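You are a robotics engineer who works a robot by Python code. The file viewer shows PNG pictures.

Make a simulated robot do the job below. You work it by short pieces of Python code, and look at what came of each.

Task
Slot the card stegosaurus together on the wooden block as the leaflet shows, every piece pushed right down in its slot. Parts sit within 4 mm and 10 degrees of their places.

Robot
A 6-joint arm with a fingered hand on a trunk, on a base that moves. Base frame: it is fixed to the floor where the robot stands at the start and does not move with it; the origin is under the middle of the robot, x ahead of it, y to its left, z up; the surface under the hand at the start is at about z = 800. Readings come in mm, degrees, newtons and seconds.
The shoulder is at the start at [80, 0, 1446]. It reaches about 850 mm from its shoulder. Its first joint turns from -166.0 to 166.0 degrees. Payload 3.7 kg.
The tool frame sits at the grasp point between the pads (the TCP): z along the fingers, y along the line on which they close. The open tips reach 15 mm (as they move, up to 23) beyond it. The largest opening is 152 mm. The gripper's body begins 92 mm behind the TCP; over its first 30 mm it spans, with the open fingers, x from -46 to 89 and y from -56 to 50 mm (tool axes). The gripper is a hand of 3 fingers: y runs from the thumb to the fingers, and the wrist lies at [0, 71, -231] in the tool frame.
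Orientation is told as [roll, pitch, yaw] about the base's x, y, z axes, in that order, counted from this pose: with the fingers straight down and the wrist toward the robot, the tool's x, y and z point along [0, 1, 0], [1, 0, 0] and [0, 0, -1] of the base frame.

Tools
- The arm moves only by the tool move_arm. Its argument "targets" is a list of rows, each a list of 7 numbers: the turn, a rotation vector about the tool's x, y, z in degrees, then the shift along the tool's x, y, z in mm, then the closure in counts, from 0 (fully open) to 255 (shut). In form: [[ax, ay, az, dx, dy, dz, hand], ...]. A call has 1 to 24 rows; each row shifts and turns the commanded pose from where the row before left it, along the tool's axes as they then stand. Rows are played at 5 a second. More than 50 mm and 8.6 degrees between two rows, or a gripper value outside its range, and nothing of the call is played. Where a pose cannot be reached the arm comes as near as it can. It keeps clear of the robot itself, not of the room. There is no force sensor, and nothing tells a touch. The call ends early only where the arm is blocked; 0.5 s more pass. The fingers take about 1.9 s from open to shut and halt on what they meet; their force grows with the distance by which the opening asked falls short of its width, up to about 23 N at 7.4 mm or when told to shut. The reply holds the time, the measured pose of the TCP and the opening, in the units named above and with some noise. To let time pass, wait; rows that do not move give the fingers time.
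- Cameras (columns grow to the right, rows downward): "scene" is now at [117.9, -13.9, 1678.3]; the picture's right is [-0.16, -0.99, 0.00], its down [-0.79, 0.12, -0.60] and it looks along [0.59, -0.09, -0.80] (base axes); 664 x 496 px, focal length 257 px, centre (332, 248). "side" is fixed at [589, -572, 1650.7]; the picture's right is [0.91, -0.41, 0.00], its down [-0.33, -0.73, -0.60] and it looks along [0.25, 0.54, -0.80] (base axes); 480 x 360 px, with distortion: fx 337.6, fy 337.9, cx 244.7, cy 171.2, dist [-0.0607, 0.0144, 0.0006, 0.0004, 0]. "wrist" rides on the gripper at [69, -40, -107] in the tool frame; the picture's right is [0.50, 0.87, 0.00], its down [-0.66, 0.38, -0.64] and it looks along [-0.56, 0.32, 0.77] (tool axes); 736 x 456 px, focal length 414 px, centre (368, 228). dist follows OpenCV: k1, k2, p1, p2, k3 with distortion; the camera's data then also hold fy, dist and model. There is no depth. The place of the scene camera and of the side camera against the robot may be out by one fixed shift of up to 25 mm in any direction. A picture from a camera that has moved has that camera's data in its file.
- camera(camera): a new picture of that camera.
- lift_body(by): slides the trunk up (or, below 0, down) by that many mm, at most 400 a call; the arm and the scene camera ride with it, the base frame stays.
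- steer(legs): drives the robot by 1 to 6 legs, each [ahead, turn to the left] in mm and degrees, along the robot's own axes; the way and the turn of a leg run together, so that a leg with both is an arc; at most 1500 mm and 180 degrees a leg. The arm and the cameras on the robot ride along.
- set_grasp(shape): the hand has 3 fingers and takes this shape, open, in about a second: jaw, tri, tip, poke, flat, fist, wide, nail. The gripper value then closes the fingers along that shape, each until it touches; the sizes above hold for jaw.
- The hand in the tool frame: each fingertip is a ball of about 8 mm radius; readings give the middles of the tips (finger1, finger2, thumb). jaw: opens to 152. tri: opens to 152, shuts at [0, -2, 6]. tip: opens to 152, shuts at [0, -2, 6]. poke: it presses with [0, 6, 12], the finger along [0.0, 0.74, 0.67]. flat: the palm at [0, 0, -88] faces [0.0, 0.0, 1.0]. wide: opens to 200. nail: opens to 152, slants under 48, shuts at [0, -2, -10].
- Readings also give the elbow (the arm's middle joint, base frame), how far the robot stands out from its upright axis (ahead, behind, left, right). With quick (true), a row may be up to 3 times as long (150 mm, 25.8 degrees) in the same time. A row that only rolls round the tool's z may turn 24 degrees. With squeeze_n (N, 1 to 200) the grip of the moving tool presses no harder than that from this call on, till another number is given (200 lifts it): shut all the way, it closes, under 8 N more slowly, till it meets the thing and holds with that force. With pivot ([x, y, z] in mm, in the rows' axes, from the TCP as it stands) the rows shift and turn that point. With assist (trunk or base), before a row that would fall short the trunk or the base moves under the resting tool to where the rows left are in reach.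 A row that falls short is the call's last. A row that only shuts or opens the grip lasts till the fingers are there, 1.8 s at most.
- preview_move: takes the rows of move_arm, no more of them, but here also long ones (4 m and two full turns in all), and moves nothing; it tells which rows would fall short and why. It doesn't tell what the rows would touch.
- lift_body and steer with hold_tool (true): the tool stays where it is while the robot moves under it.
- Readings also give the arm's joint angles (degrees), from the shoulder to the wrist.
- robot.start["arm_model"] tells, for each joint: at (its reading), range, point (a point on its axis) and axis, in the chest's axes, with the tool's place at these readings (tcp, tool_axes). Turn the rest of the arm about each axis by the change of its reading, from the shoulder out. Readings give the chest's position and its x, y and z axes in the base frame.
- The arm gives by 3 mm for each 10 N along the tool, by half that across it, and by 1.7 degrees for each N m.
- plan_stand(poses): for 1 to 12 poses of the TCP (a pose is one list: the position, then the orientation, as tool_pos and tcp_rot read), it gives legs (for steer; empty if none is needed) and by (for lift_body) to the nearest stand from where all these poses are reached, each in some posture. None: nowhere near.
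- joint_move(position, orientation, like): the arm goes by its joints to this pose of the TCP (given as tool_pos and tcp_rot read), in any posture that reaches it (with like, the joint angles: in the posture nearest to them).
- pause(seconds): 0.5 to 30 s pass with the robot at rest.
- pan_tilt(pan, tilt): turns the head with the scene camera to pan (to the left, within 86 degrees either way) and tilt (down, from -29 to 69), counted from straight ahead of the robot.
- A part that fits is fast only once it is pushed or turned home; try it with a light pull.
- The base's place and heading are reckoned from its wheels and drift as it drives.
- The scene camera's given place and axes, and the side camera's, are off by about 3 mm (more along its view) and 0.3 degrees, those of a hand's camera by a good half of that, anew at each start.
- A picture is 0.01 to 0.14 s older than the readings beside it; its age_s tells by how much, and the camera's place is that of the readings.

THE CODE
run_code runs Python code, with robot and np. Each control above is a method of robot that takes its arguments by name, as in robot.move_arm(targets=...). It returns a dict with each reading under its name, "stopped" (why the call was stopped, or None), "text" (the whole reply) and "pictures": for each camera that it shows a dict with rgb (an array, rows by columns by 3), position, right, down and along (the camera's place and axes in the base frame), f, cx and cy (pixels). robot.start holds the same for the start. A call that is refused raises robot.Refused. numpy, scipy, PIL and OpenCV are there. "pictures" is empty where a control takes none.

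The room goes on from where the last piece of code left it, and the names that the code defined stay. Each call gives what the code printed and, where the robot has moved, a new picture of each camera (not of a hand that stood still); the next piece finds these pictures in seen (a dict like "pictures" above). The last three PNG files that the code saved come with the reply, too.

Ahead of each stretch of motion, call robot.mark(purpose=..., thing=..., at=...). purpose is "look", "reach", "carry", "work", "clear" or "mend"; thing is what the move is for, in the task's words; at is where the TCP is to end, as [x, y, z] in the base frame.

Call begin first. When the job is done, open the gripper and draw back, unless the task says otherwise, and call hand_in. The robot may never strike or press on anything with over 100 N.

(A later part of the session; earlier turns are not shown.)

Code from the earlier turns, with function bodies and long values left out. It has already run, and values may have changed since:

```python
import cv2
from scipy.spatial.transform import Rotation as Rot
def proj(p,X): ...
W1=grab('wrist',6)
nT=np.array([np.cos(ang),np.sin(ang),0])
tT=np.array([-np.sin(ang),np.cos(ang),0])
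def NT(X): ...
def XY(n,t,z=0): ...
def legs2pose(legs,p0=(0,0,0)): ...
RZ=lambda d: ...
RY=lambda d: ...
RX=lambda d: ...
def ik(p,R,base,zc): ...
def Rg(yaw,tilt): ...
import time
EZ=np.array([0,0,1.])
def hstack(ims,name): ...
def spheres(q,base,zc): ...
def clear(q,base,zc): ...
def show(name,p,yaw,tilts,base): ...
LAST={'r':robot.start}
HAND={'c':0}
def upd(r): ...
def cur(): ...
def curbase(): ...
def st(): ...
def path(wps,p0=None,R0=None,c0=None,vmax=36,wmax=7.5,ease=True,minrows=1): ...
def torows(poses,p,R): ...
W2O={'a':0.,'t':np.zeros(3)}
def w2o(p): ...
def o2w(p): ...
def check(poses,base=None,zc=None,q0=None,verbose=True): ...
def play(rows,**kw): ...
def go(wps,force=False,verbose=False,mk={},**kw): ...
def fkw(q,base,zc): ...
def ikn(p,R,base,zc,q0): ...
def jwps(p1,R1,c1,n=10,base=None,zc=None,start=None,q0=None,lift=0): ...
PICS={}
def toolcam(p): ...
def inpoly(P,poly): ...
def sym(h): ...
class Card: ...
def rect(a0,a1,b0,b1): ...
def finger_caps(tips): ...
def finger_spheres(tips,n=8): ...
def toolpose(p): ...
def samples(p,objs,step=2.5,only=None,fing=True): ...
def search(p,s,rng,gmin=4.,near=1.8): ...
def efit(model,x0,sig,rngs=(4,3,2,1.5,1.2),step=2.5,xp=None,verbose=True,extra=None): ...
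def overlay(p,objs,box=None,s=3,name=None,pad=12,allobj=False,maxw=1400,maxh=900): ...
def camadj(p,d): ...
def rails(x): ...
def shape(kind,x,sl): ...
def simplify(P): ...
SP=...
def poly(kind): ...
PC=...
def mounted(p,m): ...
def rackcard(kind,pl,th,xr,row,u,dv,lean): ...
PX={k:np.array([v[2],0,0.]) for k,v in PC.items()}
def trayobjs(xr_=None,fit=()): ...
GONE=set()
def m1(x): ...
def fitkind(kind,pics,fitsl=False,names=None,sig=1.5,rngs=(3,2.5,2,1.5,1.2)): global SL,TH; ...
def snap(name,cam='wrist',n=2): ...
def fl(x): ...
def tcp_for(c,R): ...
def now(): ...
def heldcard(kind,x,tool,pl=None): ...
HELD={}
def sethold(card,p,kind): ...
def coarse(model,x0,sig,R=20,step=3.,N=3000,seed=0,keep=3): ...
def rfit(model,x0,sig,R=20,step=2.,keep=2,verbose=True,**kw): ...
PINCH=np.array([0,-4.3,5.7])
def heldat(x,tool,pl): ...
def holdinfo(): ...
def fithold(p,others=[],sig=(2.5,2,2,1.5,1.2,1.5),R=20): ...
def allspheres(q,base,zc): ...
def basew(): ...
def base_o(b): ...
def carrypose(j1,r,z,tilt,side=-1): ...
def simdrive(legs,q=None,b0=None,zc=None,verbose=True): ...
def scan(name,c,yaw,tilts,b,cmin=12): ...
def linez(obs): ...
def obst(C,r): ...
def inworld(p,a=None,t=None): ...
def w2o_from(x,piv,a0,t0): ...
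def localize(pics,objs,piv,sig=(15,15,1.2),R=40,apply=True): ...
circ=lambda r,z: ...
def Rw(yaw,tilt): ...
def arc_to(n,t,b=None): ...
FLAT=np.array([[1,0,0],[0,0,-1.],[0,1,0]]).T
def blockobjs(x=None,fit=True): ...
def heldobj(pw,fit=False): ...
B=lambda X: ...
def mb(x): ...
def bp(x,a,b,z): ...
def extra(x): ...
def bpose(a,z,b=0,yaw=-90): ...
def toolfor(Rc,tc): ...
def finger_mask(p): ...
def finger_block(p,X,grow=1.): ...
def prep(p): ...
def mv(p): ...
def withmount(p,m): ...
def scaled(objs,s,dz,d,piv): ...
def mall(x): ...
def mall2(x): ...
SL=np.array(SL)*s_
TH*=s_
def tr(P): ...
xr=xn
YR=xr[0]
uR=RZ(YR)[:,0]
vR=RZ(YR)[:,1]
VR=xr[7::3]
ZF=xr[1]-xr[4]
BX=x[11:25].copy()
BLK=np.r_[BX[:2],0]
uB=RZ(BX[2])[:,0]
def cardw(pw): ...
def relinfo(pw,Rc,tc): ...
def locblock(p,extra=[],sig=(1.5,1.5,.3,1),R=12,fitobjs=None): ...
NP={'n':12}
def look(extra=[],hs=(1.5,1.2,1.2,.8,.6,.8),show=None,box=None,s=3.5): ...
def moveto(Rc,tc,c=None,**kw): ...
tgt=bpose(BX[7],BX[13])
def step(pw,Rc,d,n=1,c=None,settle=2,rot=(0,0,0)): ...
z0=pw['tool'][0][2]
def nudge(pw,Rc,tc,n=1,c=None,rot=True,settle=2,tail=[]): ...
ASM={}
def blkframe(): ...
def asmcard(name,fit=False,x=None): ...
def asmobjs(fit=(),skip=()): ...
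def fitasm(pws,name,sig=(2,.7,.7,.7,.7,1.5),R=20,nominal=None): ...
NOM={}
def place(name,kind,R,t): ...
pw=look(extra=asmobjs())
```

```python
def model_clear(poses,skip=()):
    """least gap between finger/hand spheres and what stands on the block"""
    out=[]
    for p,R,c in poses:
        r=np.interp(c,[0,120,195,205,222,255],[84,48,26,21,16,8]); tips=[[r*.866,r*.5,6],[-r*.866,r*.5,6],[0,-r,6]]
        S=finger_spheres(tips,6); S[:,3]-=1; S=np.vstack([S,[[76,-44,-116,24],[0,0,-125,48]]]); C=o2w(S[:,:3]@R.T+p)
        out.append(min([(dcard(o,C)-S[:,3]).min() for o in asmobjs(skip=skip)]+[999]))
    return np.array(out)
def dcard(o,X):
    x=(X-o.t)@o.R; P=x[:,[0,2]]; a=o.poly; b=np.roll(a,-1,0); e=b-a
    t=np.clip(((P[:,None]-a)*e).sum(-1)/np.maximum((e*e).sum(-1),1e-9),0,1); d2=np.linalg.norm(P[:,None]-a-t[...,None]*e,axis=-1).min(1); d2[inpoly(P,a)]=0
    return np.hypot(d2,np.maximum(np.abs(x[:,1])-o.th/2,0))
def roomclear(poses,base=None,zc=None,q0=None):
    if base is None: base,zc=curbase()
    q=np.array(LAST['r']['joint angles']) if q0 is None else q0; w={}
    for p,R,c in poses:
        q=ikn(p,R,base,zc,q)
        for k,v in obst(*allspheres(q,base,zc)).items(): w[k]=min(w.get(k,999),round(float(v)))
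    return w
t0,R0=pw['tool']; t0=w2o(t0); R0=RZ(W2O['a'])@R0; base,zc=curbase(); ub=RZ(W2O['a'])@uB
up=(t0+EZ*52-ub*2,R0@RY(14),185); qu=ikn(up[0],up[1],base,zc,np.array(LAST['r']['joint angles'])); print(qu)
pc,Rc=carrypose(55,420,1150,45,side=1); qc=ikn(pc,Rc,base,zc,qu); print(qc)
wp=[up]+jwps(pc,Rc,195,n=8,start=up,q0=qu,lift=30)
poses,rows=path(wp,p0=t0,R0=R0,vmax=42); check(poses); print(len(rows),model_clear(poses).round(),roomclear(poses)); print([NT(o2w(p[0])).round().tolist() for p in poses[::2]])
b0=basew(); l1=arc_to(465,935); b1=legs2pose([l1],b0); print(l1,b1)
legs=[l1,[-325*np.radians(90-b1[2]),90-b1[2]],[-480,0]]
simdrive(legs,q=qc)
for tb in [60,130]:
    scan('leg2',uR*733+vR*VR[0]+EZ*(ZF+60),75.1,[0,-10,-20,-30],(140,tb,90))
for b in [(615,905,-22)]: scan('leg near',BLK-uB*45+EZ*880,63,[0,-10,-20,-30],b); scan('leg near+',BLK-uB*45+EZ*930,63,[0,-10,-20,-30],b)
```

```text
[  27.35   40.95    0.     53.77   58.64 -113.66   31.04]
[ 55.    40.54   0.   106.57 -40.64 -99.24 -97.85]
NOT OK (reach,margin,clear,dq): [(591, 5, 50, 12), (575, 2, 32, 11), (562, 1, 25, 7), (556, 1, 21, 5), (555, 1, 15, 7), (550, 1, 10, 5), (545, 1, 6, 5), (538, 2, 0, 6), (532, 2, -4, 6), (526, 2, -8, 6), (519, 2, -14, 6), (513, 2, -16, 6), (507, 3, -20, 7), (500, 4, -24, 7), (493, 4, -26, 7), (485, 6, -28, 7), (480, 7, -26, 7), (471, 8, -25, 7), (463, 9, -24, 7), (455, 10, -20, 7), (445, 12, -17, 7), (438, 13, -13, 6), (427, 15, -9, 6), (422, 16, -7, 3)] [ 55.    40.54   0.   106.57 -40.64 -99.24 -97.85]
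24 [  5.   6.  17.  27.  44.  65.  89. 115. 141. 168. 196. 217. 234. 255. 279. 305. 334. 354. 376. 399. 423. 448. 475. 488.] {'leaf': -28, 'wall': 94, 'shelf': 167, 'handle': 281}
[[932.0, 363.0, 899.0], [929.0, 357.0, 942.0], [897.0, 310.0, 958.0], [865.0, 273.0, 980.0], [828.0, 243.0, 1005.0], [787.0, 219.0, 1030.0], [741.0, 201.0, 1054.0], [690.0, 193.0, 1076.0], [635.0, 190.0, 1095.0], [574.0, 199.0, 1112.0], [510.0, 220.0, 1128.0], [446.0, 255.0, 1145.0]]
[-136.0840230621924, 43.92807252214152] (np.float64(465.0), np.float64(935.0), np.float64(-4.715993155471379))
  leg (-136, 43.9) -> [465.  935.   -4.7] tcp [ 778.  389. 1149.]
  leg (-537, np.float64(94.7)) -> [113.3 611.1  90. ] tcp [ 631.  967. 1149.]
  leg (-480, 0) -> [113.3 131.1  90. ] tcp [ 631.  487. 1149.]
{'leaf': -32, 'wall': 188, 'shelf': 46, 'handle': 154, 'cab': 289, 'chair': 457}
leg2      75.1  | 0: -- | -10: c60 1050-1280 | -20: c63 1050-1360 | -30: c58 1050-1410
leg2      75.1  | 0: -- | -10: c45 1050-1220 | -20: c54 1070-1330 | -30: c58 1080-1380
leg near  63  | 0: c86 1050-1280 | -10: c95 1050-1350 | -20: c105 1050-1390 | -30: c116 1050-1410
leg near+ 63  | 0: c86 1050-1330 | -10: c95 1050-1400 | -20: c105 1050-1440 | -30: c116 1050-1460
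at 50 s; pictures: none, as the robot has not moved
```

```python
step(pw,tgt[0],[0,-1.5,8],c=186,settle=0)
upd(robot.lift_body(by=100)); st()
pw=look(extra=asmobjs()); fitasm([pw],'legT',sig=(3,.5,.5,.5,.5,.7))
overlay(pw,blockobjs()+asmobjs(('all',)),s=3.5,name='a.png')
base,zc=curbase(); q0=np.array(LAST['r']['joint angles'])
pc,Rc=carrypose(52,400,1165,42,side=1); qc=ikn(pc,Rc,base,zc,q0); print(qc)
poses,rows=path(jwps(pc,Rc,195,n=8,lift=35),vmax=45); check(poses); print(len(rows),model_clear(poses).round(),roomclear(poses))
l1=arc_to(480,930); b1=legs2pose([l1],basew()); r_=(b1[0]-140)/(1-np.sin(np.radians(b1[2]))); tu=90-b1[2]; l2=[-r_*np.radians(tu),tu]; b2=legs2pose([l2],b1)
legs=[l1,l2,[60-b2[1],0]]; simdrive(legs,q=qc)
```

```text
{'t': 52.5, 'tool_pos': [949.2, 214.4, 992.9], 'tcp_rot': [27.5, 5.4, -115.1], 'width': 40.4, 'fingertips': [[24.5, 14.9, 6.1], [-24.5, 13.9, 6.7], [0.1, -28.9, 6.6]], 'joint angles': [23.1, 50.6, 0.0, 32.2, 45.9, -108.3, 29.1], 'robot x, y, heading': [694.8, 785.0, -58.7], 'chest position': [695.8, 781.6, 1446.8]}
coarse [0.93] fit [(590, 0.16, 0.98)]
block shift [-0.02 -1.3   0.1   0.7 ] sd [0.03 0.03 0.03 0.08]
coarse [0.84, 0.68] fit [(156, 0.12, 0.96)]
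legT change [-0.07  0.11  0.02  0.   -0.01 -0.1 ] sd [0.1  0.16 0.09 0.18 0.15 0.49] -> at [44.69  0.15  0.99] rot [ 2.23  0.04 -0.  ] off [0.06 0.15 0.29]
[ 52.    29.34   0.   108.3  -40.14 -94.31 -93.63]
ok (reach,margin,clear,dq): [(596, 6, 124, 3), (591, 6, 116, 5), (584, 5, 107, 5), (578, 5, 101, 6), (572, 5, 95, 6), (564, 5, 88, 6), (557, 5, 84, 6), (548, 6, 77, 7), (539, 6, 72, 7), (530, 7, 67, 7), (521, 8, 56, 7), (510, 8, 33, 7), (500, 10, 25, 7), (489, 11, 36, 7), (476, 13, 38, 7), (465, 14, 36, 7), (451, 16, 31, 7), (438, 18, 27, 7), (423, 19, 22, 7), (415, 21, 20, 3)] [ 52.    29.34   0.   108.3  -40.14 -94.31 -93.63]
20 [ 68.  79.  91. 110. 132. 156. 182. 209. 236. 261. 280. 301. 326. 345. 363. 384. 406. 430. 456. 470.] {'leaf': 20, 'wall': 93, 'shelf': 96, 'handle': 308}
  leg (-119, 43.6) -> [480.  930.   -5.1] tcp [ 801.  419. 1163.]
  leg (-518, np.float64(95.1)) -> [140.  619.2  90. ] tcp [ 620.  985. 1163.]
  leg (-559, 0) -> [140.  60.  90.] tcp [ 620.  425. 1163.]
{'leaf': 20, 'wall': 175, 'shelf': 19, 'handle': 143, 'cab': 291, 'chair': 397}
at 53 s; pictures: scene, wrist, side, a.png
```

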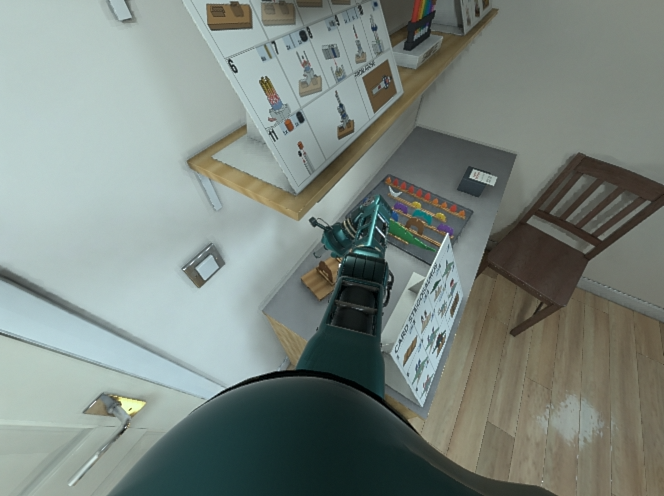

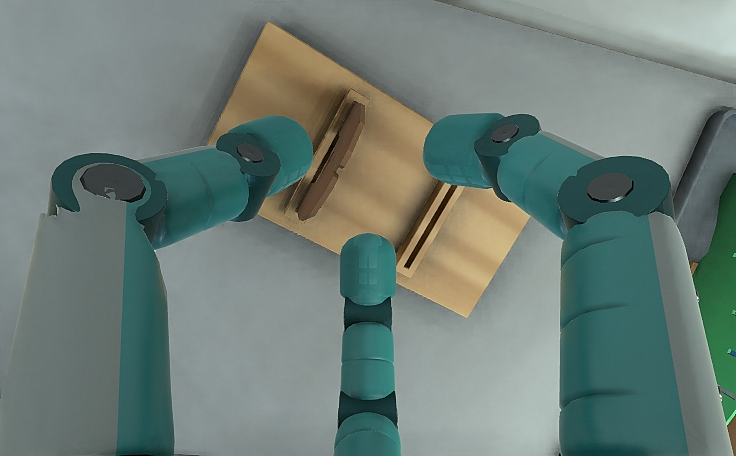

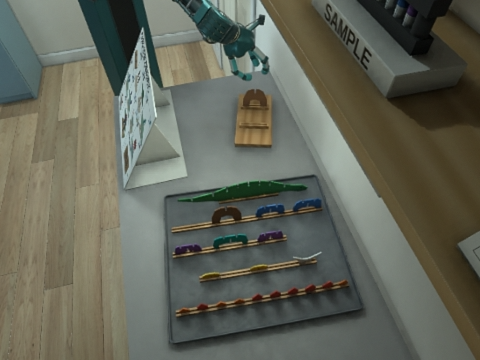

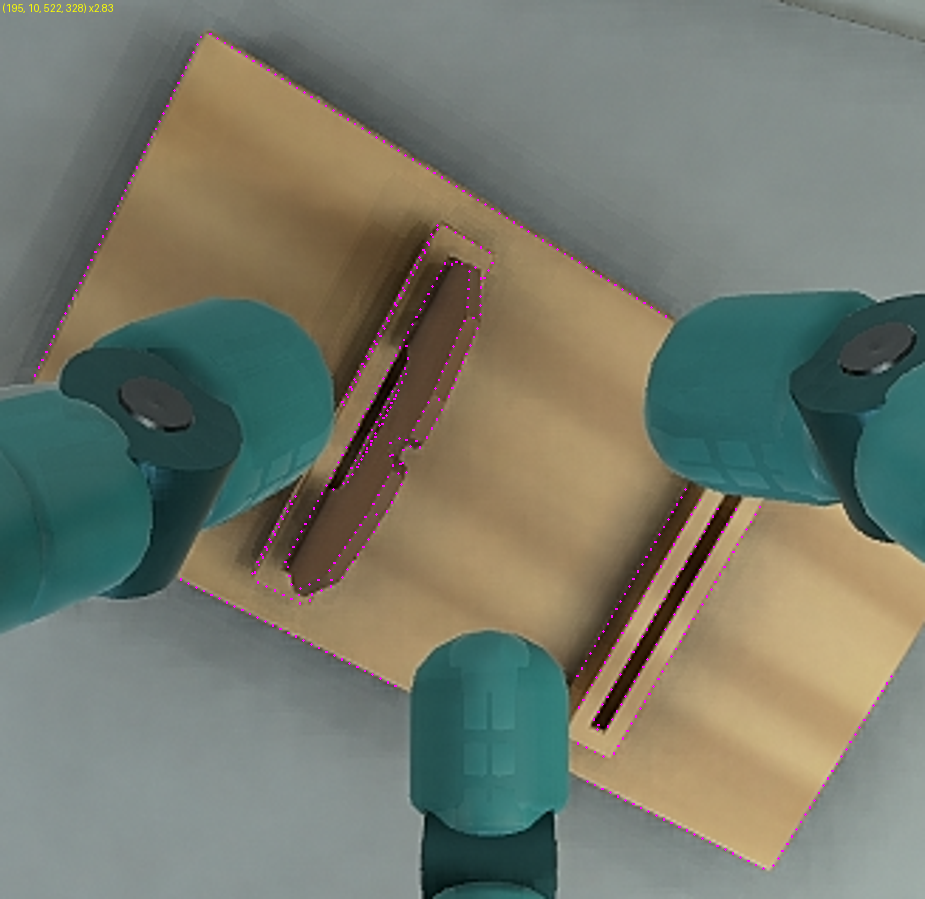

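```python
def bestcarry(legs,side,j1s=(46,50,54,58),rs=(380,410,440),zts=((1140,45),(1160,45),(1160,52),(1180,52),(1180,60),(1150,38)),zc=None,show=3,pathchk=True):
    base,z_=curbase(); zc=z_ if zc is None else zc; q0=np.array(LAST['r']['joint angles']); res=[]
    for j1 in j1s:
      for r_ in rs:
        for z_,tl in zts:
            pc,Rc=carrypose(j1,r_,z_,tl,side=side)
            s,d=ik(pc,Rc,base,zc)
            if not s: continue
            qc,m=min(s,key=lambda x:np.abs(x[0]-q0).sum())
            if m<5: continue
            b,w=simdrive(legs,q=qc,zc=zc,verbose=False); res.append((min(w['leaf'],w['wall']-10,w['shelf'],w['handle']-10),j1,r_,z_,tl,w))
    res.sort(key=lambda x:-x[0])
    for r in res[:show]: print(r)
    return res[0]
bc=bestcarry(legs,1)
pc,Rc=carrypose(*bc[1:5],side=1); poses,rows=path(jwps(pc,Rc,195,n=8,lift=45),vmax=45); ok=check(poses); w=roomclear(poses); print(w,model_clear(poses).min())
if ok and bc[0]>=20 and min(w.values())>15:
    robot.mark(purpose='reach',thing='second brown leg piece',at=fl(w2o(uR*PX['leg2'][0]+vR*VR[0]+EZ*(ZF+60))))
    play(rows); upd(robot.steer(legs=[fl(l) for l in legs])); st(); print(basew())
    p=snap('w30'); snap('s30','scene')
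```

```text
(32, 58, 440, 1160, 45, {'leaf': 33, 'wall': 168, 'shelf': 32, 'handle': 130, 'cab': 291, 'chair': 397})
(32, 58, 440, 1180, 52, {'leaf': 32, 'wall': 154, 'shelf': 33, 'handle': 120, 'cab': 291, 'chair': 397})
(28, 58, 410, 1150, 38, {'leaf': 28, 'wall': 206, 'shelf': 44, 'handle': 175, 'cab': 291, 'chair': 397})
ok (reach,margin,clear,dq): [(596, 6, 123, 3), (591, 6, 115, 5), (584, 6, 105, 5), (578, 6, 100, 6), (572, 6, 94, 6), (565, 6, 88, 6), (559, 6, 84, 6), (551, 7, 78, 7), (545, 8, 66, 7), (537, 9, 46, 7), (530, 10, 20, 7), (522, 12, 19, 7), (515, 14, 26, 7), (507, 16, 42, 7), (498, 18, 52, 7), (491, 20, 50, 6), (481, 23, 46, 6), (473, 25, 45, 6), (463, 27, 42, 6), (457, 29, 40, 3)] [ 58.    33.42   0.    96.67 -40.1  -86.23 -86.83]
{'leaf': 19, 'wall': 95, 'shelf': 97, 'handle': 308} 69.12782776315908
{'t': 66.7, 'tool_pos': [739.9, 313.3, 1160.5], 'tcp_rot': [-45.0, -0.1, 115.2], 'width': 35.5, 'fingertips': [[22.1, 13.5, 6.0], [-23.1, 12.2, 5.8], [0.7, -26.5, 7.3]], 'joint angles': [58.0, 33.3, 0.0, 96.8, -40.1, -86.2, -86.8], 'robot x, y, heading': [151.2, 40.4, 83.0], 'chest position': [154.5, 39.2, 1447.2]}
[178.88  52.5   92.96]
at 67 s; pictures: scene, wrist, side
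```

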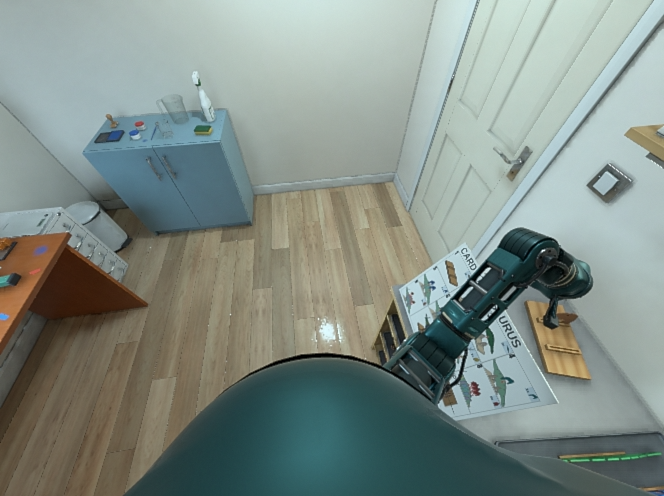

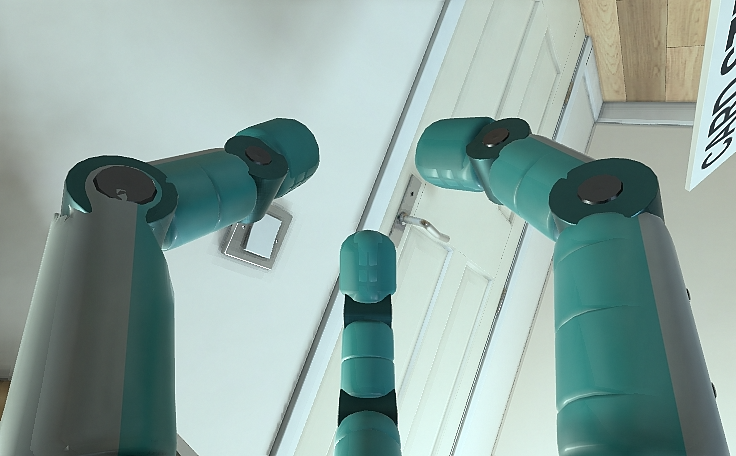

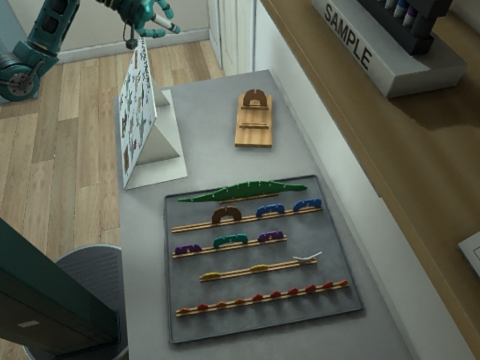

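```python
RT=np.array([nT,tT,EZ]).T
RM=np.array([615,1067,462,800,150,578, 442,600,1064,799.])
def roomobjs(x=None):
    x=RM if x is None else x; e=np.array([x[0]-x[2],0,x[1]-x[3]]); L=np.linalg.norm(e); e/=L
    ex=np.array([0,1.,0]); Rl=RT@np.array([ex,np.cross(e,ex),e]).T
    leaf=Card(rect(x[4],x[5],0,L),1.,Rl,RT@[x[2],0,x[3]],name='leaf')
    tab=Card(rect(x[6],x[8],-950,x[7]),.5,RT@FLAT,EZ*x[9],name='table')
    return [leaf,tab]
def arm_mask(p):
    s=p['state']; (x,y,h),zc=(s['chest position'][0],s['chest position'][1],s['robot x, y, heading'][2]),s['chest position'][2]
    C,r=spheres(np.array(s['joint angles']),(x,y,h),zc); m=np.zeros(p['rgb'].shape[:2],np.uint8); z=(C-p['position'])@p['along']
    for uv,rr,zz in zip(proj(p,C),r,z):
        if zz>50: cv2.circle(m,tuple(int(a) for a in np.clip(uv,-3000,3000)),int(p['f']*(rr+8)/zz*(1+((uv[0]-p['cx'])**2+(uv[1]-p['cy'])**2)/p['f']**2)**.5),1,-1)
    if p['f']<300:
        f=cv2.GaussianBlur(p['rgb'].astype(np.float32),(0,0),1.5); t=((f[...,1]>f[...,0]*1.3+2)&(f[...,2]>f[...,0]*1.3+2)).astype(np.uint8); t[:340]=0
        n,lab=cv2.connectedComponents(t); m|=cv2.dilate((lab==lab[-3,332]).astype(np.uint8),np.ones((15,15),np.uint8))
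    return m>0
_fb=finger_block
def finger_block(p,X,grow=1.):
    if p['f']<400:
        if 'amask' not in p: return np.zeros(len(X),bool)
        H,Wd=p['amask'].shape; uv=np.clip(proj(p,X).astype(int),0,[Wd-1,H-1]); return p['amask'][uv[:,1],uv[:,0]]
    return _fb(p,X)
_prep2=prep
def prep(p):
    _prep2(p)
    if p['f']<400 and 'state' in p: p['amask']=arm_mask(p)
    return p
for k in ('s0','d0'): PICS[k]['state']=W1['state']; PICS[k]['w2o']=(0.,np.zeros(3))
for k in ('s0','s6','s7','s30','d0','d7'): prep(PICS[k])
keepW=(W2O['a'],W2O['t'].copy()); keepH=dict(HELD)
W2O['a'],W2O['t']=PICS['w7']['w2o']; localize([PICS['w7']],trayobjs(fit=('all','rails'))+blockobjs(),uR*800-vR*50,sig=(4,4,.5),R=15); PICS['s7']['w2o']=PICS['w7']['w2o']
W2O['a'],W2O['t']=0.,np.zeros(3); localize([PICS['w6']],blockobjs(),BLK,sig=(10,10,1),R=25); PICS['s6']['w2o']=PICS['w6']['w2o']
W2O['a'],W2O['t']=keepW
for k in ('s0','s6','s7','d7'):
    if k=='d7': PICS[k]['w2o']=(0.,np.zeros(3))
    if k=='s0': GONE.discard('leg1')
    o=trayobjs(fit=('all','rails'))+blockobjs()+roomobjs(); GONE.add('leg1'); q=inworld(PICS[k])
    x,sd=rfit(lambda x:[(camadj(q,x),o)],np.r_[-10,-3,3,0,0,0],[8,8,5,.15,.15,.15],R=12,step=4); print(k,x,sd,'in robot frame',RZ(-PICS[k]['state']['robot x, y, heading'][2])@x[:3])
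    if k=='s7': overlay(camadj(q,x),o,s=3,name='a.png')
    if k=='d7': XSIDE=x; overlay(camadj(q,x),o,s=3,name='b.png')
```

```text
coarse [0.77] fit [(1523, 0.22, 0.86)]
localize [8.03 6.94 0.28] [0.07 0.06 0.02] q 0.86
base [163.97  50.27  92.17]
coarse [0.93] fit [(210, 0.17, 1.0)]
localize [-7.58  9.65  0.48] [0.16 0.1  0.12] q 1.0
base [153.04  61.47  91.73]
coarse [0.91] fit [(736, 0.25, 0.96)]
s0 [-15.5   -4.22   3.4    0.05  -0.12   0.11] [0.72 1.07 0.66 0.04 0.05 0.03] in robot frame [-15.52  -4.17   3.4 ]
coarse [0.88] fit [(837, 0.32, 0.93)]
s6 [-21.73  -5.83  -3.37   0.34  -0.29  -0.09] [0.84 1.01 0.74 0.05 0.05 0.04] in robot frame [-19.21  11.72  -3.37]
coarse [0.81] fit [(749, 0.38, 0.84)]
s7 [ 0.64  6.71  4.05  0.32  0.08 -0.11] [0.68 0.68 0.98 0.04 0.04 0.03] in robot frame [-0.69  6.71  4.05]
coarse [0.88] fit [(1170, 0.35, 0.95)]
d7 [-11.07  -3.07   1.85  -0.36  -0.17  -0.06] [1.04 0.61 0.64 0.04 0.06 0.03] in robot frame [-10.25  -5.18   1.85]
at 67 s; pictures: a.png, b.png
```

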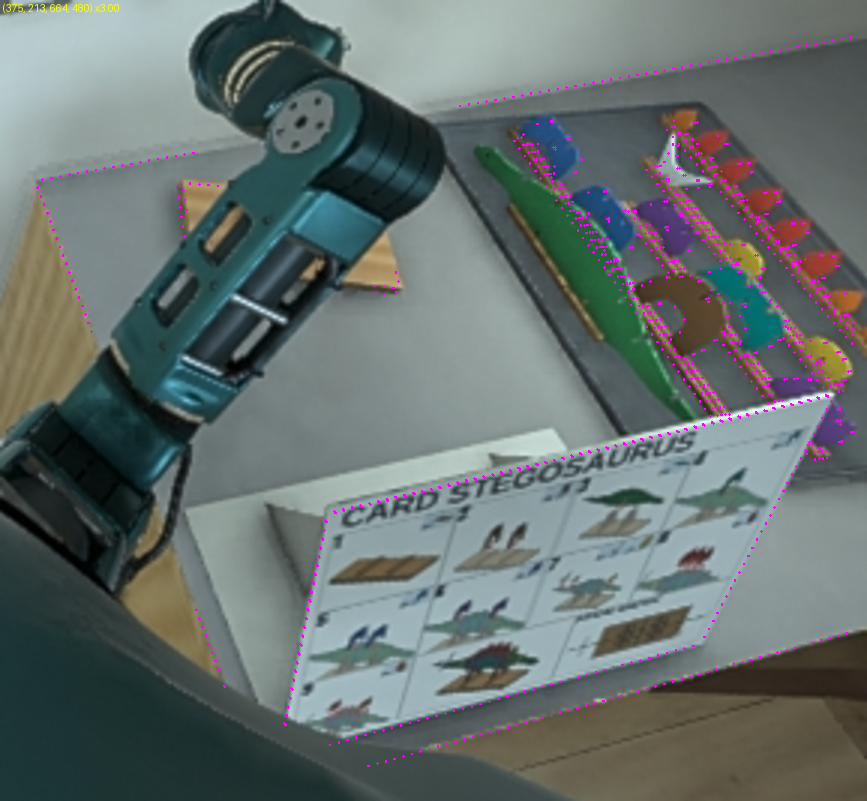

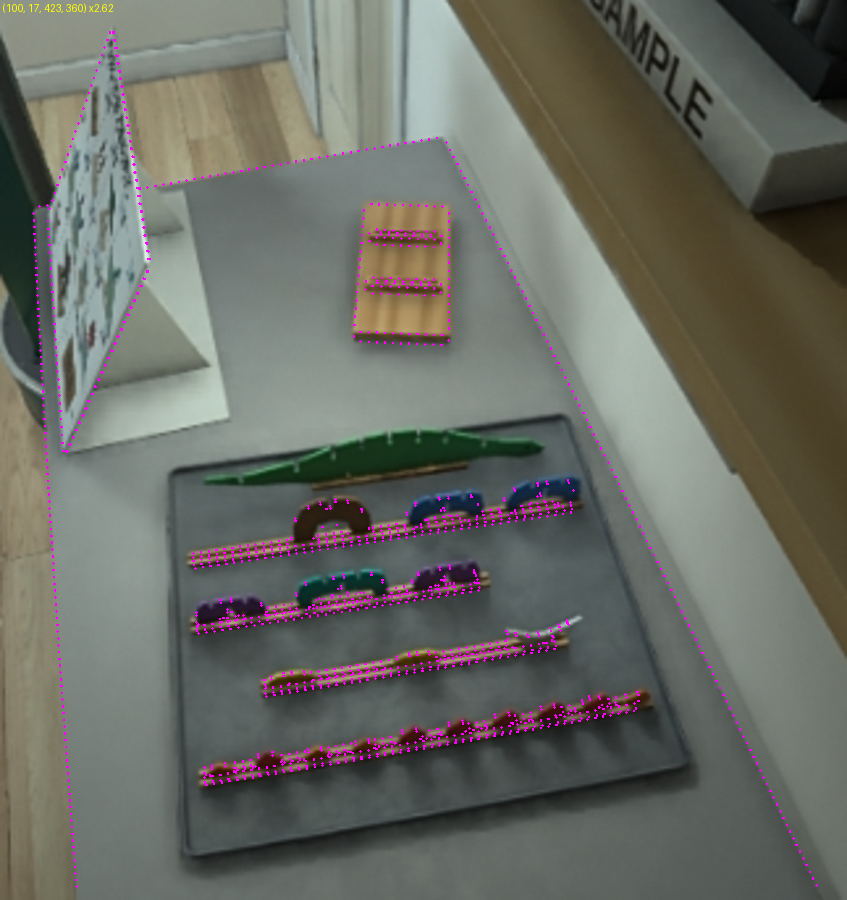

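```python
def bodypoly(x,sl=None):
    w,m,c=SL if sl is None else sl
    S_=np.reshape(x[:32],(8,4)); Lo=np.reshape(x[32:36],(2,2)); V=np.reshape(x[36:],(-1,2))
    def top(s): a,bb,h0,h1=s; return [(a-m,h0),(a-w,min(h0,h1)-c+.5),(a-w,bb),(a+w,bb),(a+w,min(h0,h1)-c+.5),(a+m,h1)]
    def low(s): a,e=s; return [(a+m,0),(a+w,c),(a+w,e),(a-w,e),(a-w,c),(a-m,0)]
    P=[tuple(V[0])]+top(S_[0])+[tuple(V[1])]
    for s in S_[1:]: P+=top(s)
    P+=[tuple(v) for v in V[2:11]]+[(V[11][0],0)]+low(Lo[1])+low(Lo[0])+[(V[11][1],0)]+[tuple(v) for v in V[12:]]
    return np.array(P,float)
k_=0.99
b0=np.array([[649.3,29.5,43,43],[710,36,52,54.5],[750.4,49.5,69,71.5],[780.7,60.5,80.5,82],[810.8,64.5,85,85],[841,60.5,82,80.5],[871.4,49.5,71.5,69],[916,30,48,45]]); b0[:,0]-=810.8
V=np.array([(613,45.5),(660,43),(943,35),(968,30),(988,14),(986,3),(972,-.5),(960,-.5),(935,6),(912,10),(898,4),(0,0),(715,10),(690,16),(660,19),(609,37)],float); V[:,0]-=810.8; V[11]=(70,-70)
SP['body']=np.r_[b0.ravel(),-45.2,16,45.2,16,V.ravel()]*k_
_shape=shape
def shape(kind,x,sl): return bodypoly(x,sl) if kind=='body' else _shape(kind,x,sl)
BODY=np.array([803.,104.,0.,722,892])   # u, v, lean, rack from, to
def bodyobjs(x=None,pl=None,fit=True):
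    x=BODY if x is None else x; R=RZ(YR); o=[] if 'body' in GONE else [Card(poly('body') if pl is None else pl,TH,R@RX(x[2]),R@[x[0],x[1],ZF],fit=fit,name='body')]
    return o+[Card(rect(x[3],x[4],-xr[4],0),xr[3],R,R@[0,x[1]+s*(xr[2]+xr[3])/2,xr[1]],fit=fit) for s in (1,-1)]
keepW=(W2O['a'],W2O['t'].copy())
q=inworld(PICS['w7']); o=trayobjs()
x,sd=rfit(lambda x:[(q,bodyobjs(np.r_[x,0,x[0]-81,x[0]+89])+o)]+[(PICS[k],bodyobjs(np.r_[x,0,x[0]-81,x[0]+89])+o) for k in('w2','w3','w4')],BODY[:2],[6,3],R=20); print(x); BODY[:2]=x; BODY[3:]=x[0]-81,x[0]+89
def world(x,frame):
    rm=x[:10]; b=BX.copy(); b[:3]=x[10:13]; o=roomobjs(rm)+blockobjs(b)+TT; out=[]
    def sc(p,wo):
        h=p['state']['robot x, y, heading'][2] if frame else 0
        q=dict(p); q.update(mounted(p['raw'],np.r_[0,0,0,x[16:19]])); q['position']=q['position']+RZ(h)@x[13:16]; return inworld(q,*wo)
    wo=[w2o_from(x[25+3*i:28+3*i],BLK,*PICS[k]['w2o']) for i,k in enumerate(('w6','w7','s30'))]
    out=[(sc(PICS['s0'],(0,np.zeros(3))),o),(camadj(PICS['d7'],x[19:25]),o),(sc(PICS['s6'],wo[0]),o),(sc(PICS['s7'],wo[1]),o),(sc(PICS['s30'],wo[2]),o)]
    out+=[(inworld(PICS['w6'],*wo[0]),o),(inworld(PICS['w7'],*wo[1]),o),(PICS['w0'],o[:2]),(PICS['w2'],o[:2])]
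    return out
TT=[o for o in trayobjs(fit=('all','rails'))]+bodyobjs()
x0=np.r_[RM,BX[:3],-16,-4,3,0,0,0,-10,-10,2,0,0,0,np.zeros(9)]
xx,_=rfit(lambda d:world(np.r_[x0[:31],d],0)[4:5],np.zeros(3),[20,20,1.2],R=25,step=4); x0[31:]=xx; print(xx)
sgw=[6,6,6,4,6,6,3,5,6,2, 8,8,.5, 8,8,8,.25,.25,.25, 10,10,10,.25,.25,.25]+[8,8,.5]*3
t0=time.time(); xw,sd=efit(lambda x:world(x,0),x0,sgw,rngs=(4,3,2,1.5),step=9); print(time.time()-t0)
print('room',xw[:10],'\nblock',xw[10:13],BX[:3],'\nscene',xw[13:19],'side',xw[19:25],'\n',xw[25:])
M=world(xw,0); hstack([overlay(*M[3],s=2.2),overlay(*M[4],s=2.2)],'a.png'); overlay(*M[6],s=1.9,name='b.png')
```

```text
coarse [0.92] fit [(437, 0.22, 0.98), (162, 0.2, 1.0), (222, 0.65, 0.88), (269, 0.24, 1.0)]
[805.68 104.56]
coarse [0.81, 0.77] fit [(392, 0.24, 0.87)]
[27.03 38.24  2.47]
fit (n,med px,frac): [(383, 0.27, 1.0), (709, 0.3, 0.99), (532, 0.48, 0.97), (342, 0.61, 0.62), (194, 0.32, 0.89), (278, 0.2, 0.92), (778, 0.25, 0.94), None, (34, 0.27, 0.94)]
52.206867694854736
room [ 613.22 1064.4   461.22  798.75  150.9   577.94  440.35  596.34 1059.7   794.45] 
block [955.81 174.59  62.73] [960.4  174.82  62.84] 
scene [-16.4   -5.21  -1.41   0.08  -0.2    0.06] side [-13.25  -0.49  -7.01  -0.32  -0.19  -0.04] 
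 [ 4.35  0.39  0.05  1.94 -0.96 -0.25 24.32 40.75  2.68]
at 67 s; pictures: a.png, b.png
```

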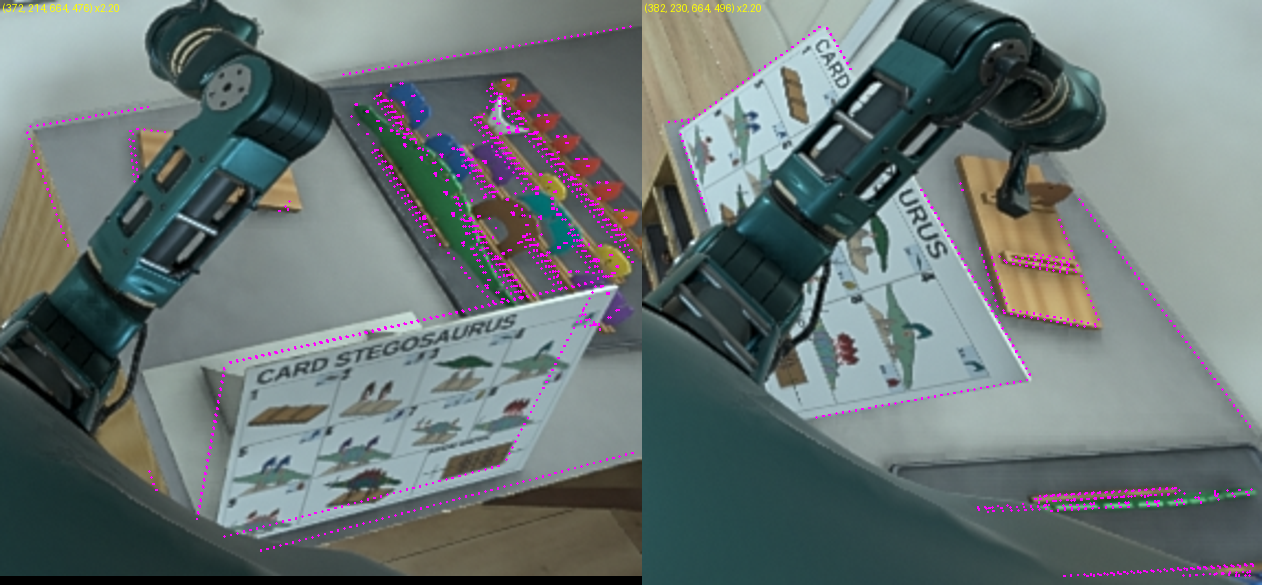

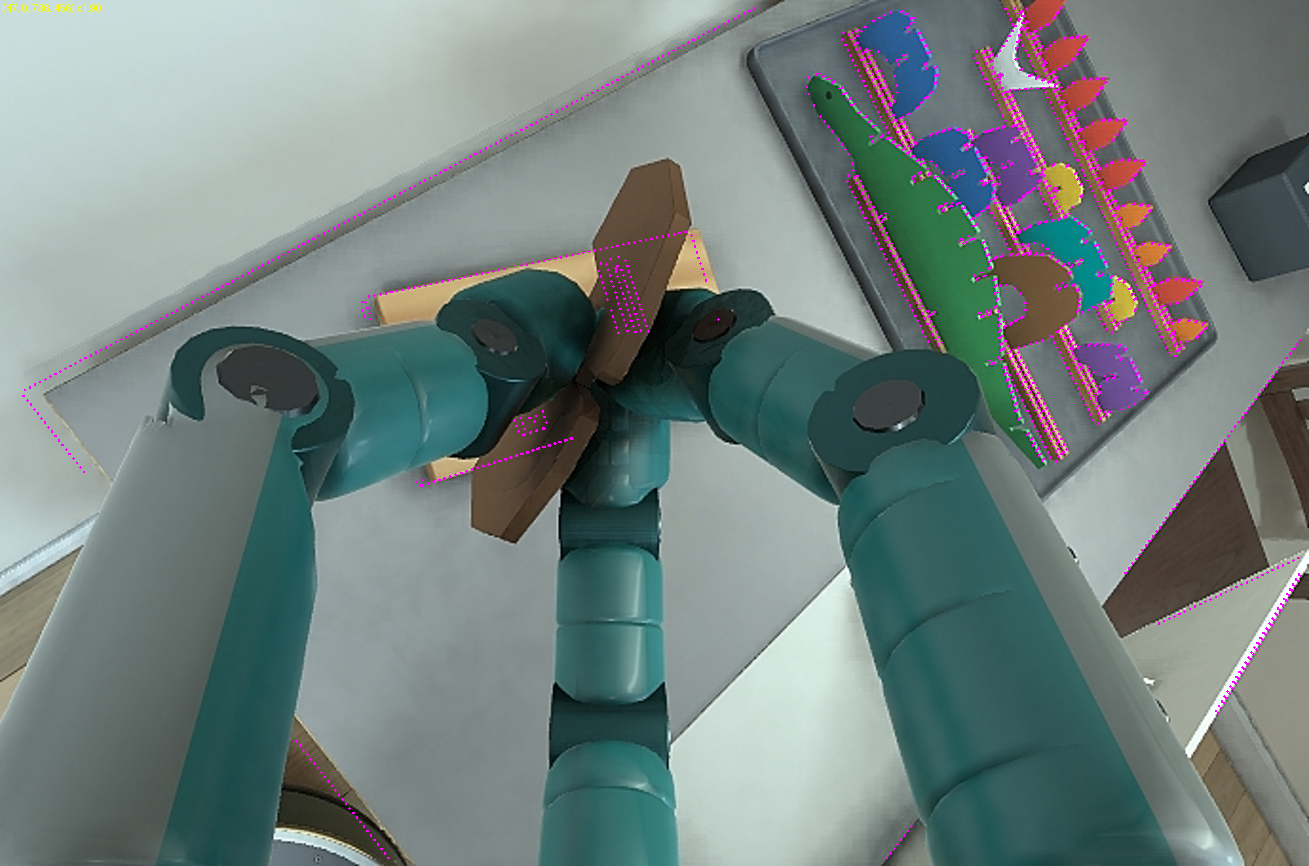

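```python
RM=xw[:10].copy(); RM[9]=797; XSC=xw[13:19].copy(); XSIDE=xw[19:25].copy()
W2O['a'],W2O['t']=w2o_from(xw[31:34],BLK,*PICS['s30']['w2o']); W2O['t'][2]=0; print(basew())
BX[:3]=xw[10:13]; BLK=np.r_[BX[:2],0]; uB=RZ(BX[2])[:,0]
def scenecal(p):
    q=dict(p); q.update(mounted(p['raw'],np.r_[0,0,0,XSC[3:]])); q['position']=q['position']+XSC[:3]; return q
def alltray(fit=()): return trayobjs(fit=fit)+bodyobjs(fit='all' in fit or 'body' in fit)
def scene_localize(sig=(18,18,1.3),show=None,R=22):
    NP['n']+=1; p=scenecal(snap('s%d'%NP['n'],'scene')); W2O['t'][2]=0; o=roomobjs()+blockobjs()+alltray(('all','rails'))
    b=basew(); localize([p],o,XY(*(0.5*b[:2]+0.5*np.array([750,300]))),sig=sig,R=R)
    if show: overlay(inworld(p),o,s=2,name=show)
def grasppose(name,b,tilt,side=1,a=0):
    """world pose of the tool that pinches piece name at (a,b) of its outline"""
    c=[o for o in alltray() if o.name==name][0]; R=Rg(YR+90*side,-side*tilt); return c.w([a,0,b])-R@PINCH,R
def wo(p,R): return w2o(p),RZ(W2O['a'])@R
PINCH=np.array([0,-4.5,5.7])
scan('leg2',uR*733+vR*VR[0]+EZ*(ZF+60),75.1,[-10,-15,-20,-25],basew())
g,Rg_=grasppose('leg2',60,20); base,zc=curbase()
for h in [170,140,110,60]:
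    s,d=ik(*wo(g+EZ*h,Rg_),base,zc); print(h,round(d),s)
hv=wo(g+EZ*170,Rg_); wp=jwps(*hv,195,n=8,lift=40); poses,rows=path(wp,vmax=45); check(poses); print(roomclear(poses))
```

```text
[147.94  43.96  90.28]
leg2      75.1  | -10: c64 1050-1310 | -15: c65 1050-1350 | -20: c65 1050-1380 | -25: c63 1050-1400
170 552 [(array([ 99.07,  42.74,   0.  ,  62.97, -39.08, -84.83, -89.51]), np.float64(30.166971753292813))]
140 563 [(array([ 99.07,  42.12,   0.  ,  57.65, -39.58, -80.24, -85.71]), np.float64(34.76263686210088))]
110 576 [(array([ 99.07,  42.28,   0.  ,  50.83, -40.51, -75.13, -81.33]), np.float64(39.86751464323187))]
60 599 [(array([ 99.07,  45.95,   0.  ,  32.3 , -44.25, -64.13, -70.66]), np.float64(30.300905460842557))]
ok (reach,margin,clear,dq): [(462, 28, 76, 2), (469, 27, 83, 4), (477, 26, 90, 4), (485, 25, 94, 4), (492, 24, 96, 4), (501, 24, 94, 4), (510, 25, 89, 4), (519, 25, 87, 4), (528, 26, 95, 4), (538, 28, 111, 4), (547, 29, 134, 4), (552, 30, 146, 2)] [ 99.07  42.74   0.    62.97 -39.08 -84.83 -89.51]
{'leaf': 76, 'wall': 268, 'shelf': 132, 'handle': 477}
at 67 s; pictures: none, as the robot has not moved
```

```python
def tsnap(): NP['n']+=1; return snap('w%d'%NP['n'])
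def loctray(p,sig=(6,6,.6,2),R=25,near=None,rad=1e9):
    a0,t0=W2O['a'],W2O['t'].copy(); o=alltray(('all','rails')); pv=np.r_[o2w(p['tool'][0])[:2],0]
    if near is not None:
        for ob in o: ob.mask=(lambda ob:(lambda X:np.linalg.norm(ob.w(X)-near,axis=1)<rad))(ob)
    def tf(x): a,t=w2o_from(x,pv,a0,t0); return a,t+EZ*x[3]
    def m(x):
        q=inworld(p,*tf(x)); return [(q,o+([heldobj(q)] if HELD.get('kind') else []))]
    x,sd=rfit(m,np.zeros(4),sig,R=R,step=3.5); W2O['a'],W2O['t']=tf(x); p['w2o']=(W2O['a'],W2O['t'].copy()); print('tray shift',x,'sd',sd,'base',basew(),'dz',round(W2O['t'][2],1)); return inworld(p)
go(jwps(*wo(g+EZ*155,Rg_),195,n=8,lift=20),vmax=45); pA=tsnap(); pw=loctray(pA,sig=(8,8,.7,2),R=30)
overlay(pw,alltray(('all','rails')),box=(0,0,736,456),s=1.9,name='a.png')
upd(robot.lift_body(by=-90)); st(); pB=tsnap(); pw=loctray(pB,sig=(2,2,.3,2),R=12)
overlay(pw,alltray(('all','rails')),box=(0,0,736,456),s=1.9,name='b.png')
```

```text
coarse [0.87] fit [(940, 0.23, 0.95)]
tray shift [5.1  0.99 0.2  1.79] sd [0.09 0.03 0.02 0.07] base [142.52  47.88  90.08] dz 1.8
{'t': 71.2, 'tool_pos': [722.2, -110.8, 933.6], 'tcp_rot': [-20.3, -0.1, 77.0], 'width': 35.5, 'fingertips': [[22.1, 13.5, 6.0], [-23.1, 12.2, 5.8], [0.7, -26.5, 7.3]], 'joint angles': [99.6, 42.1, 0.0, 60.7, -39.1, -82.3, -87.8], 'robot x, y, heading': [151.2, 40.4, 83.0], 'chest position': [154.2, 41.6, 1356.8]}
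coarse [0.91] fit [(1315, 0.25, 0.96)]
tray shift [ 0.17 -1.42 -0.09 -1.77] sd [0.06 0.02 0.01 0.04] base [142.2   47.19  90.17] dz 0.0
at 71 s; pictures: scene, wrist, side, a.png, b.png
```

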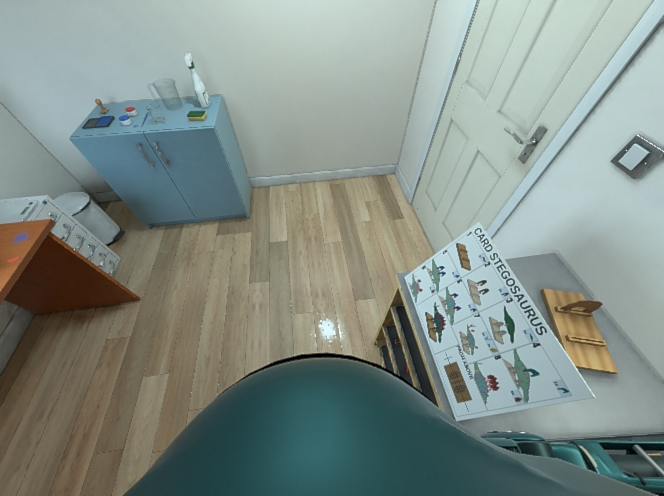

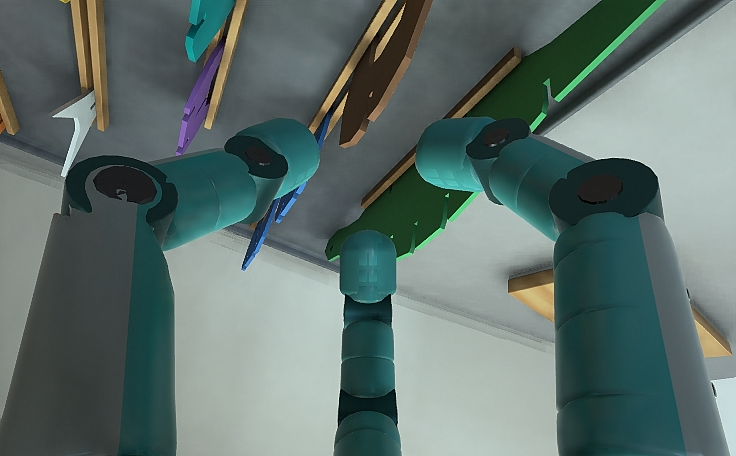

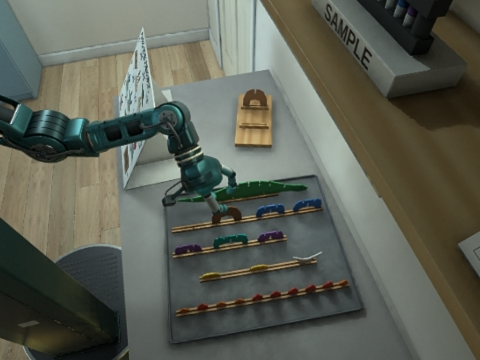

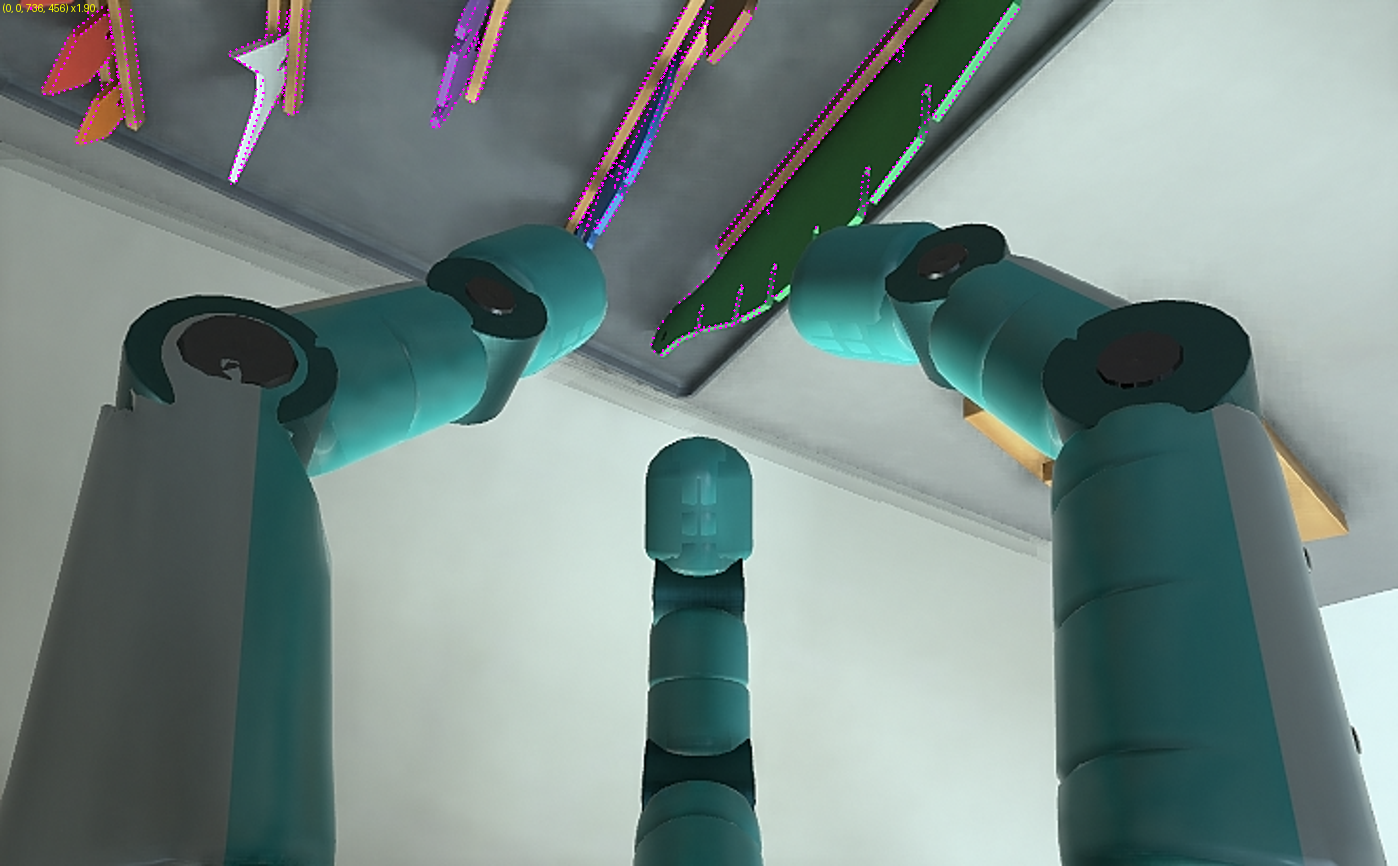

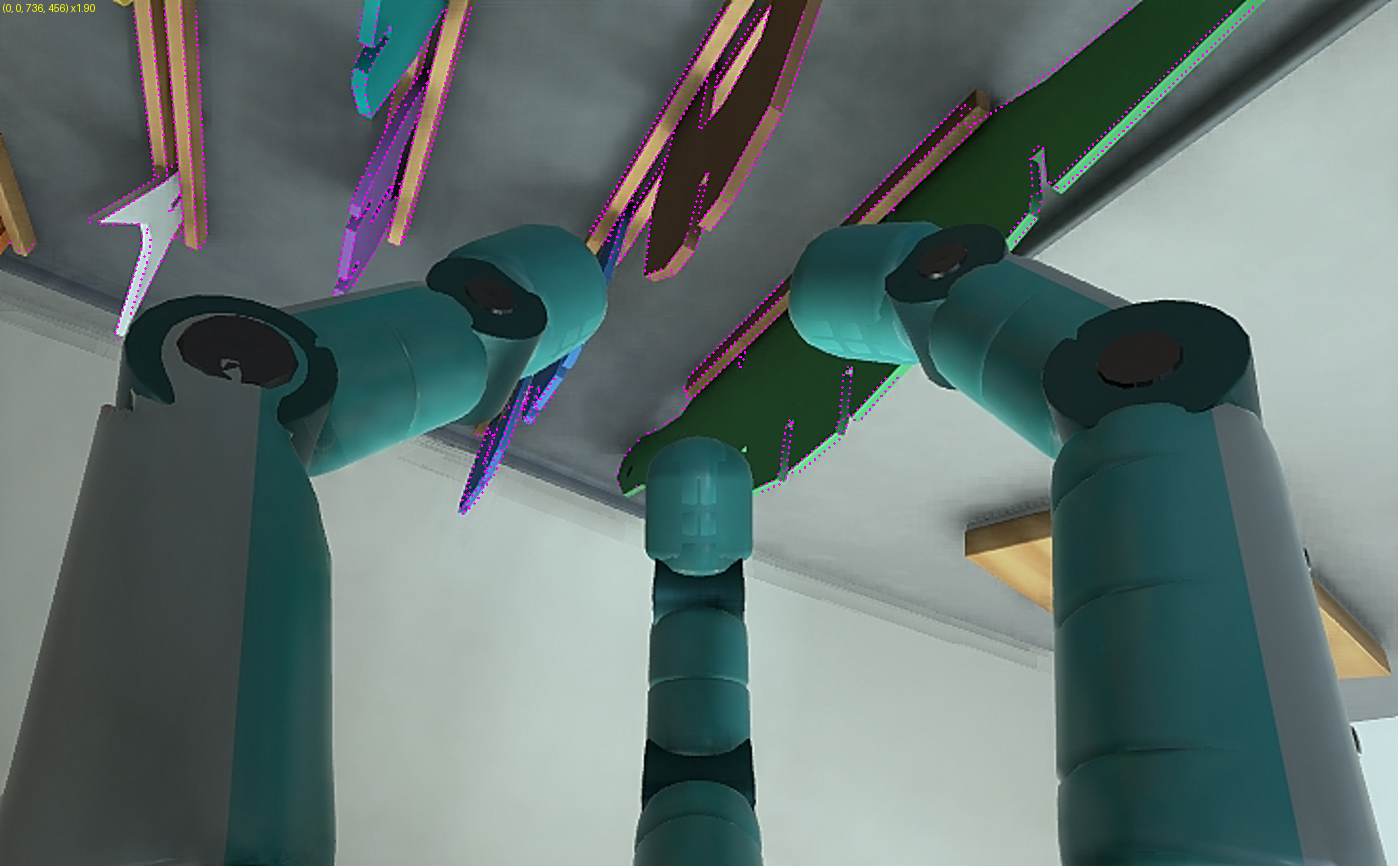

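```python
def goworld(pw,wps,settle=0,tail=[],**kw):
    t0,R0=wo(*pw['tool']); poses,rows=path([wo(p,R)+(c,) for p,R,c in wps],p0=t0,R0=R0,**kw)
    if not check(poses,verbose=False): check(poses); raise Exception('path check failed')
    return play(rows+[[0,0,0,0,0,0,rows[-1][6]]]*settle+tail)
def Z(c,n=1): return [[0,0,0,0,0,0,c]]*n
def takehold(name,pw):
    c=[o for o in alltray() if o.name==name][0]; sethold(c,pw,'body' if name=='body' else PC[name][0]); GONE.add(name)
def holdlook(hs=(2.5,2,2,1.5,1.2,1.5),R=20,tray=True):
    p=tsnap(); q=inworld(p); fithold(q,alltray() if tray else [],sig=hs,R=R); return inworld(p)
goworld(pw,[(g+EZ*35,Rg_,200),(g,Rg_,205)],vmax=22,settle=1)
pw=loctray(tsnap(),sig=(2,2,.3,2),R=10); e=pw['tool'][1].T@(g-pw['tool'][0]); print('to go (tool)',e); st()
takehold('leg2',pw); e=np.where(np.abs(e)>1.0,e,0)
play(([[0,0,0,e[0],e[1],e[2],215]] if np.any(e) else [])+Z(253)); HELD['t']=HELD['t']-e; st()
pw=holdlook(); overlay(pw,[heldobj(pw,True)]+alltray(),s=3.5,name='a.png')
```

```text
coarse [0.88] fit [(1759, 0.24, 0.94)]
tray shift [1.15 0.69 0.06 0.18] sd [0.03 0.01 0.01 0.02] base [141.42  47.13  90.11] dz 0.2
to go (tool) [-0.83  0.32  1.14]
{'t': 72.4, 'tool_pos': [729.0, -112.7, 873.3], 'tcp_rot': [-20.0, 0.3, 77.2], 'width': 28.7, 'fingertips': [[19.5, 12.0, 6.3], [-19.5, 12.0, 5.1], [-0.1, -23.6, 7.2]], 'joint angles': [99.3, 45.1, 0.0, 41.1, -42.3, -69.9, -76.7], 'robot x, y, heading': [151.2, 40.4, 83.0], 'chest position': [154.4, 41.7, 1356.8]}
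{'t': 74.0, 'tool_pos': [728.5, -113.7, 870.5], 'tcp_rot': [-19.9, 0.4, 77.2], 'width': 3.4, 'fingertips': [[7.8, 3.2, 6.9], [-8.7, 4.8, 6.5], [0.5, -11.9, 5.8]], 'joint angles': [99.4, 45.7, 0.0, 39.5, -42.5, -69.1, -76.0], 'robot x, y, heading': [151.2, 40.4, 83.0], 'chest position': [154.5, 41.7, 1356.8]}
coarse [0.91, 0.74] fit [(464, 0.1, 0.98)]
held: change [ 0.79  0.22  0.47 -0.16  0.24  1.42] sd [0.03 0.09 0.04 0.15 0.05 0.11] | pinch in card [-0.63 -0.61 58.33], normal in tool [0.001, 1.0, -0.022], tilt -20.1
at 74 s; pictures: scene, wrist, side, a.png
```

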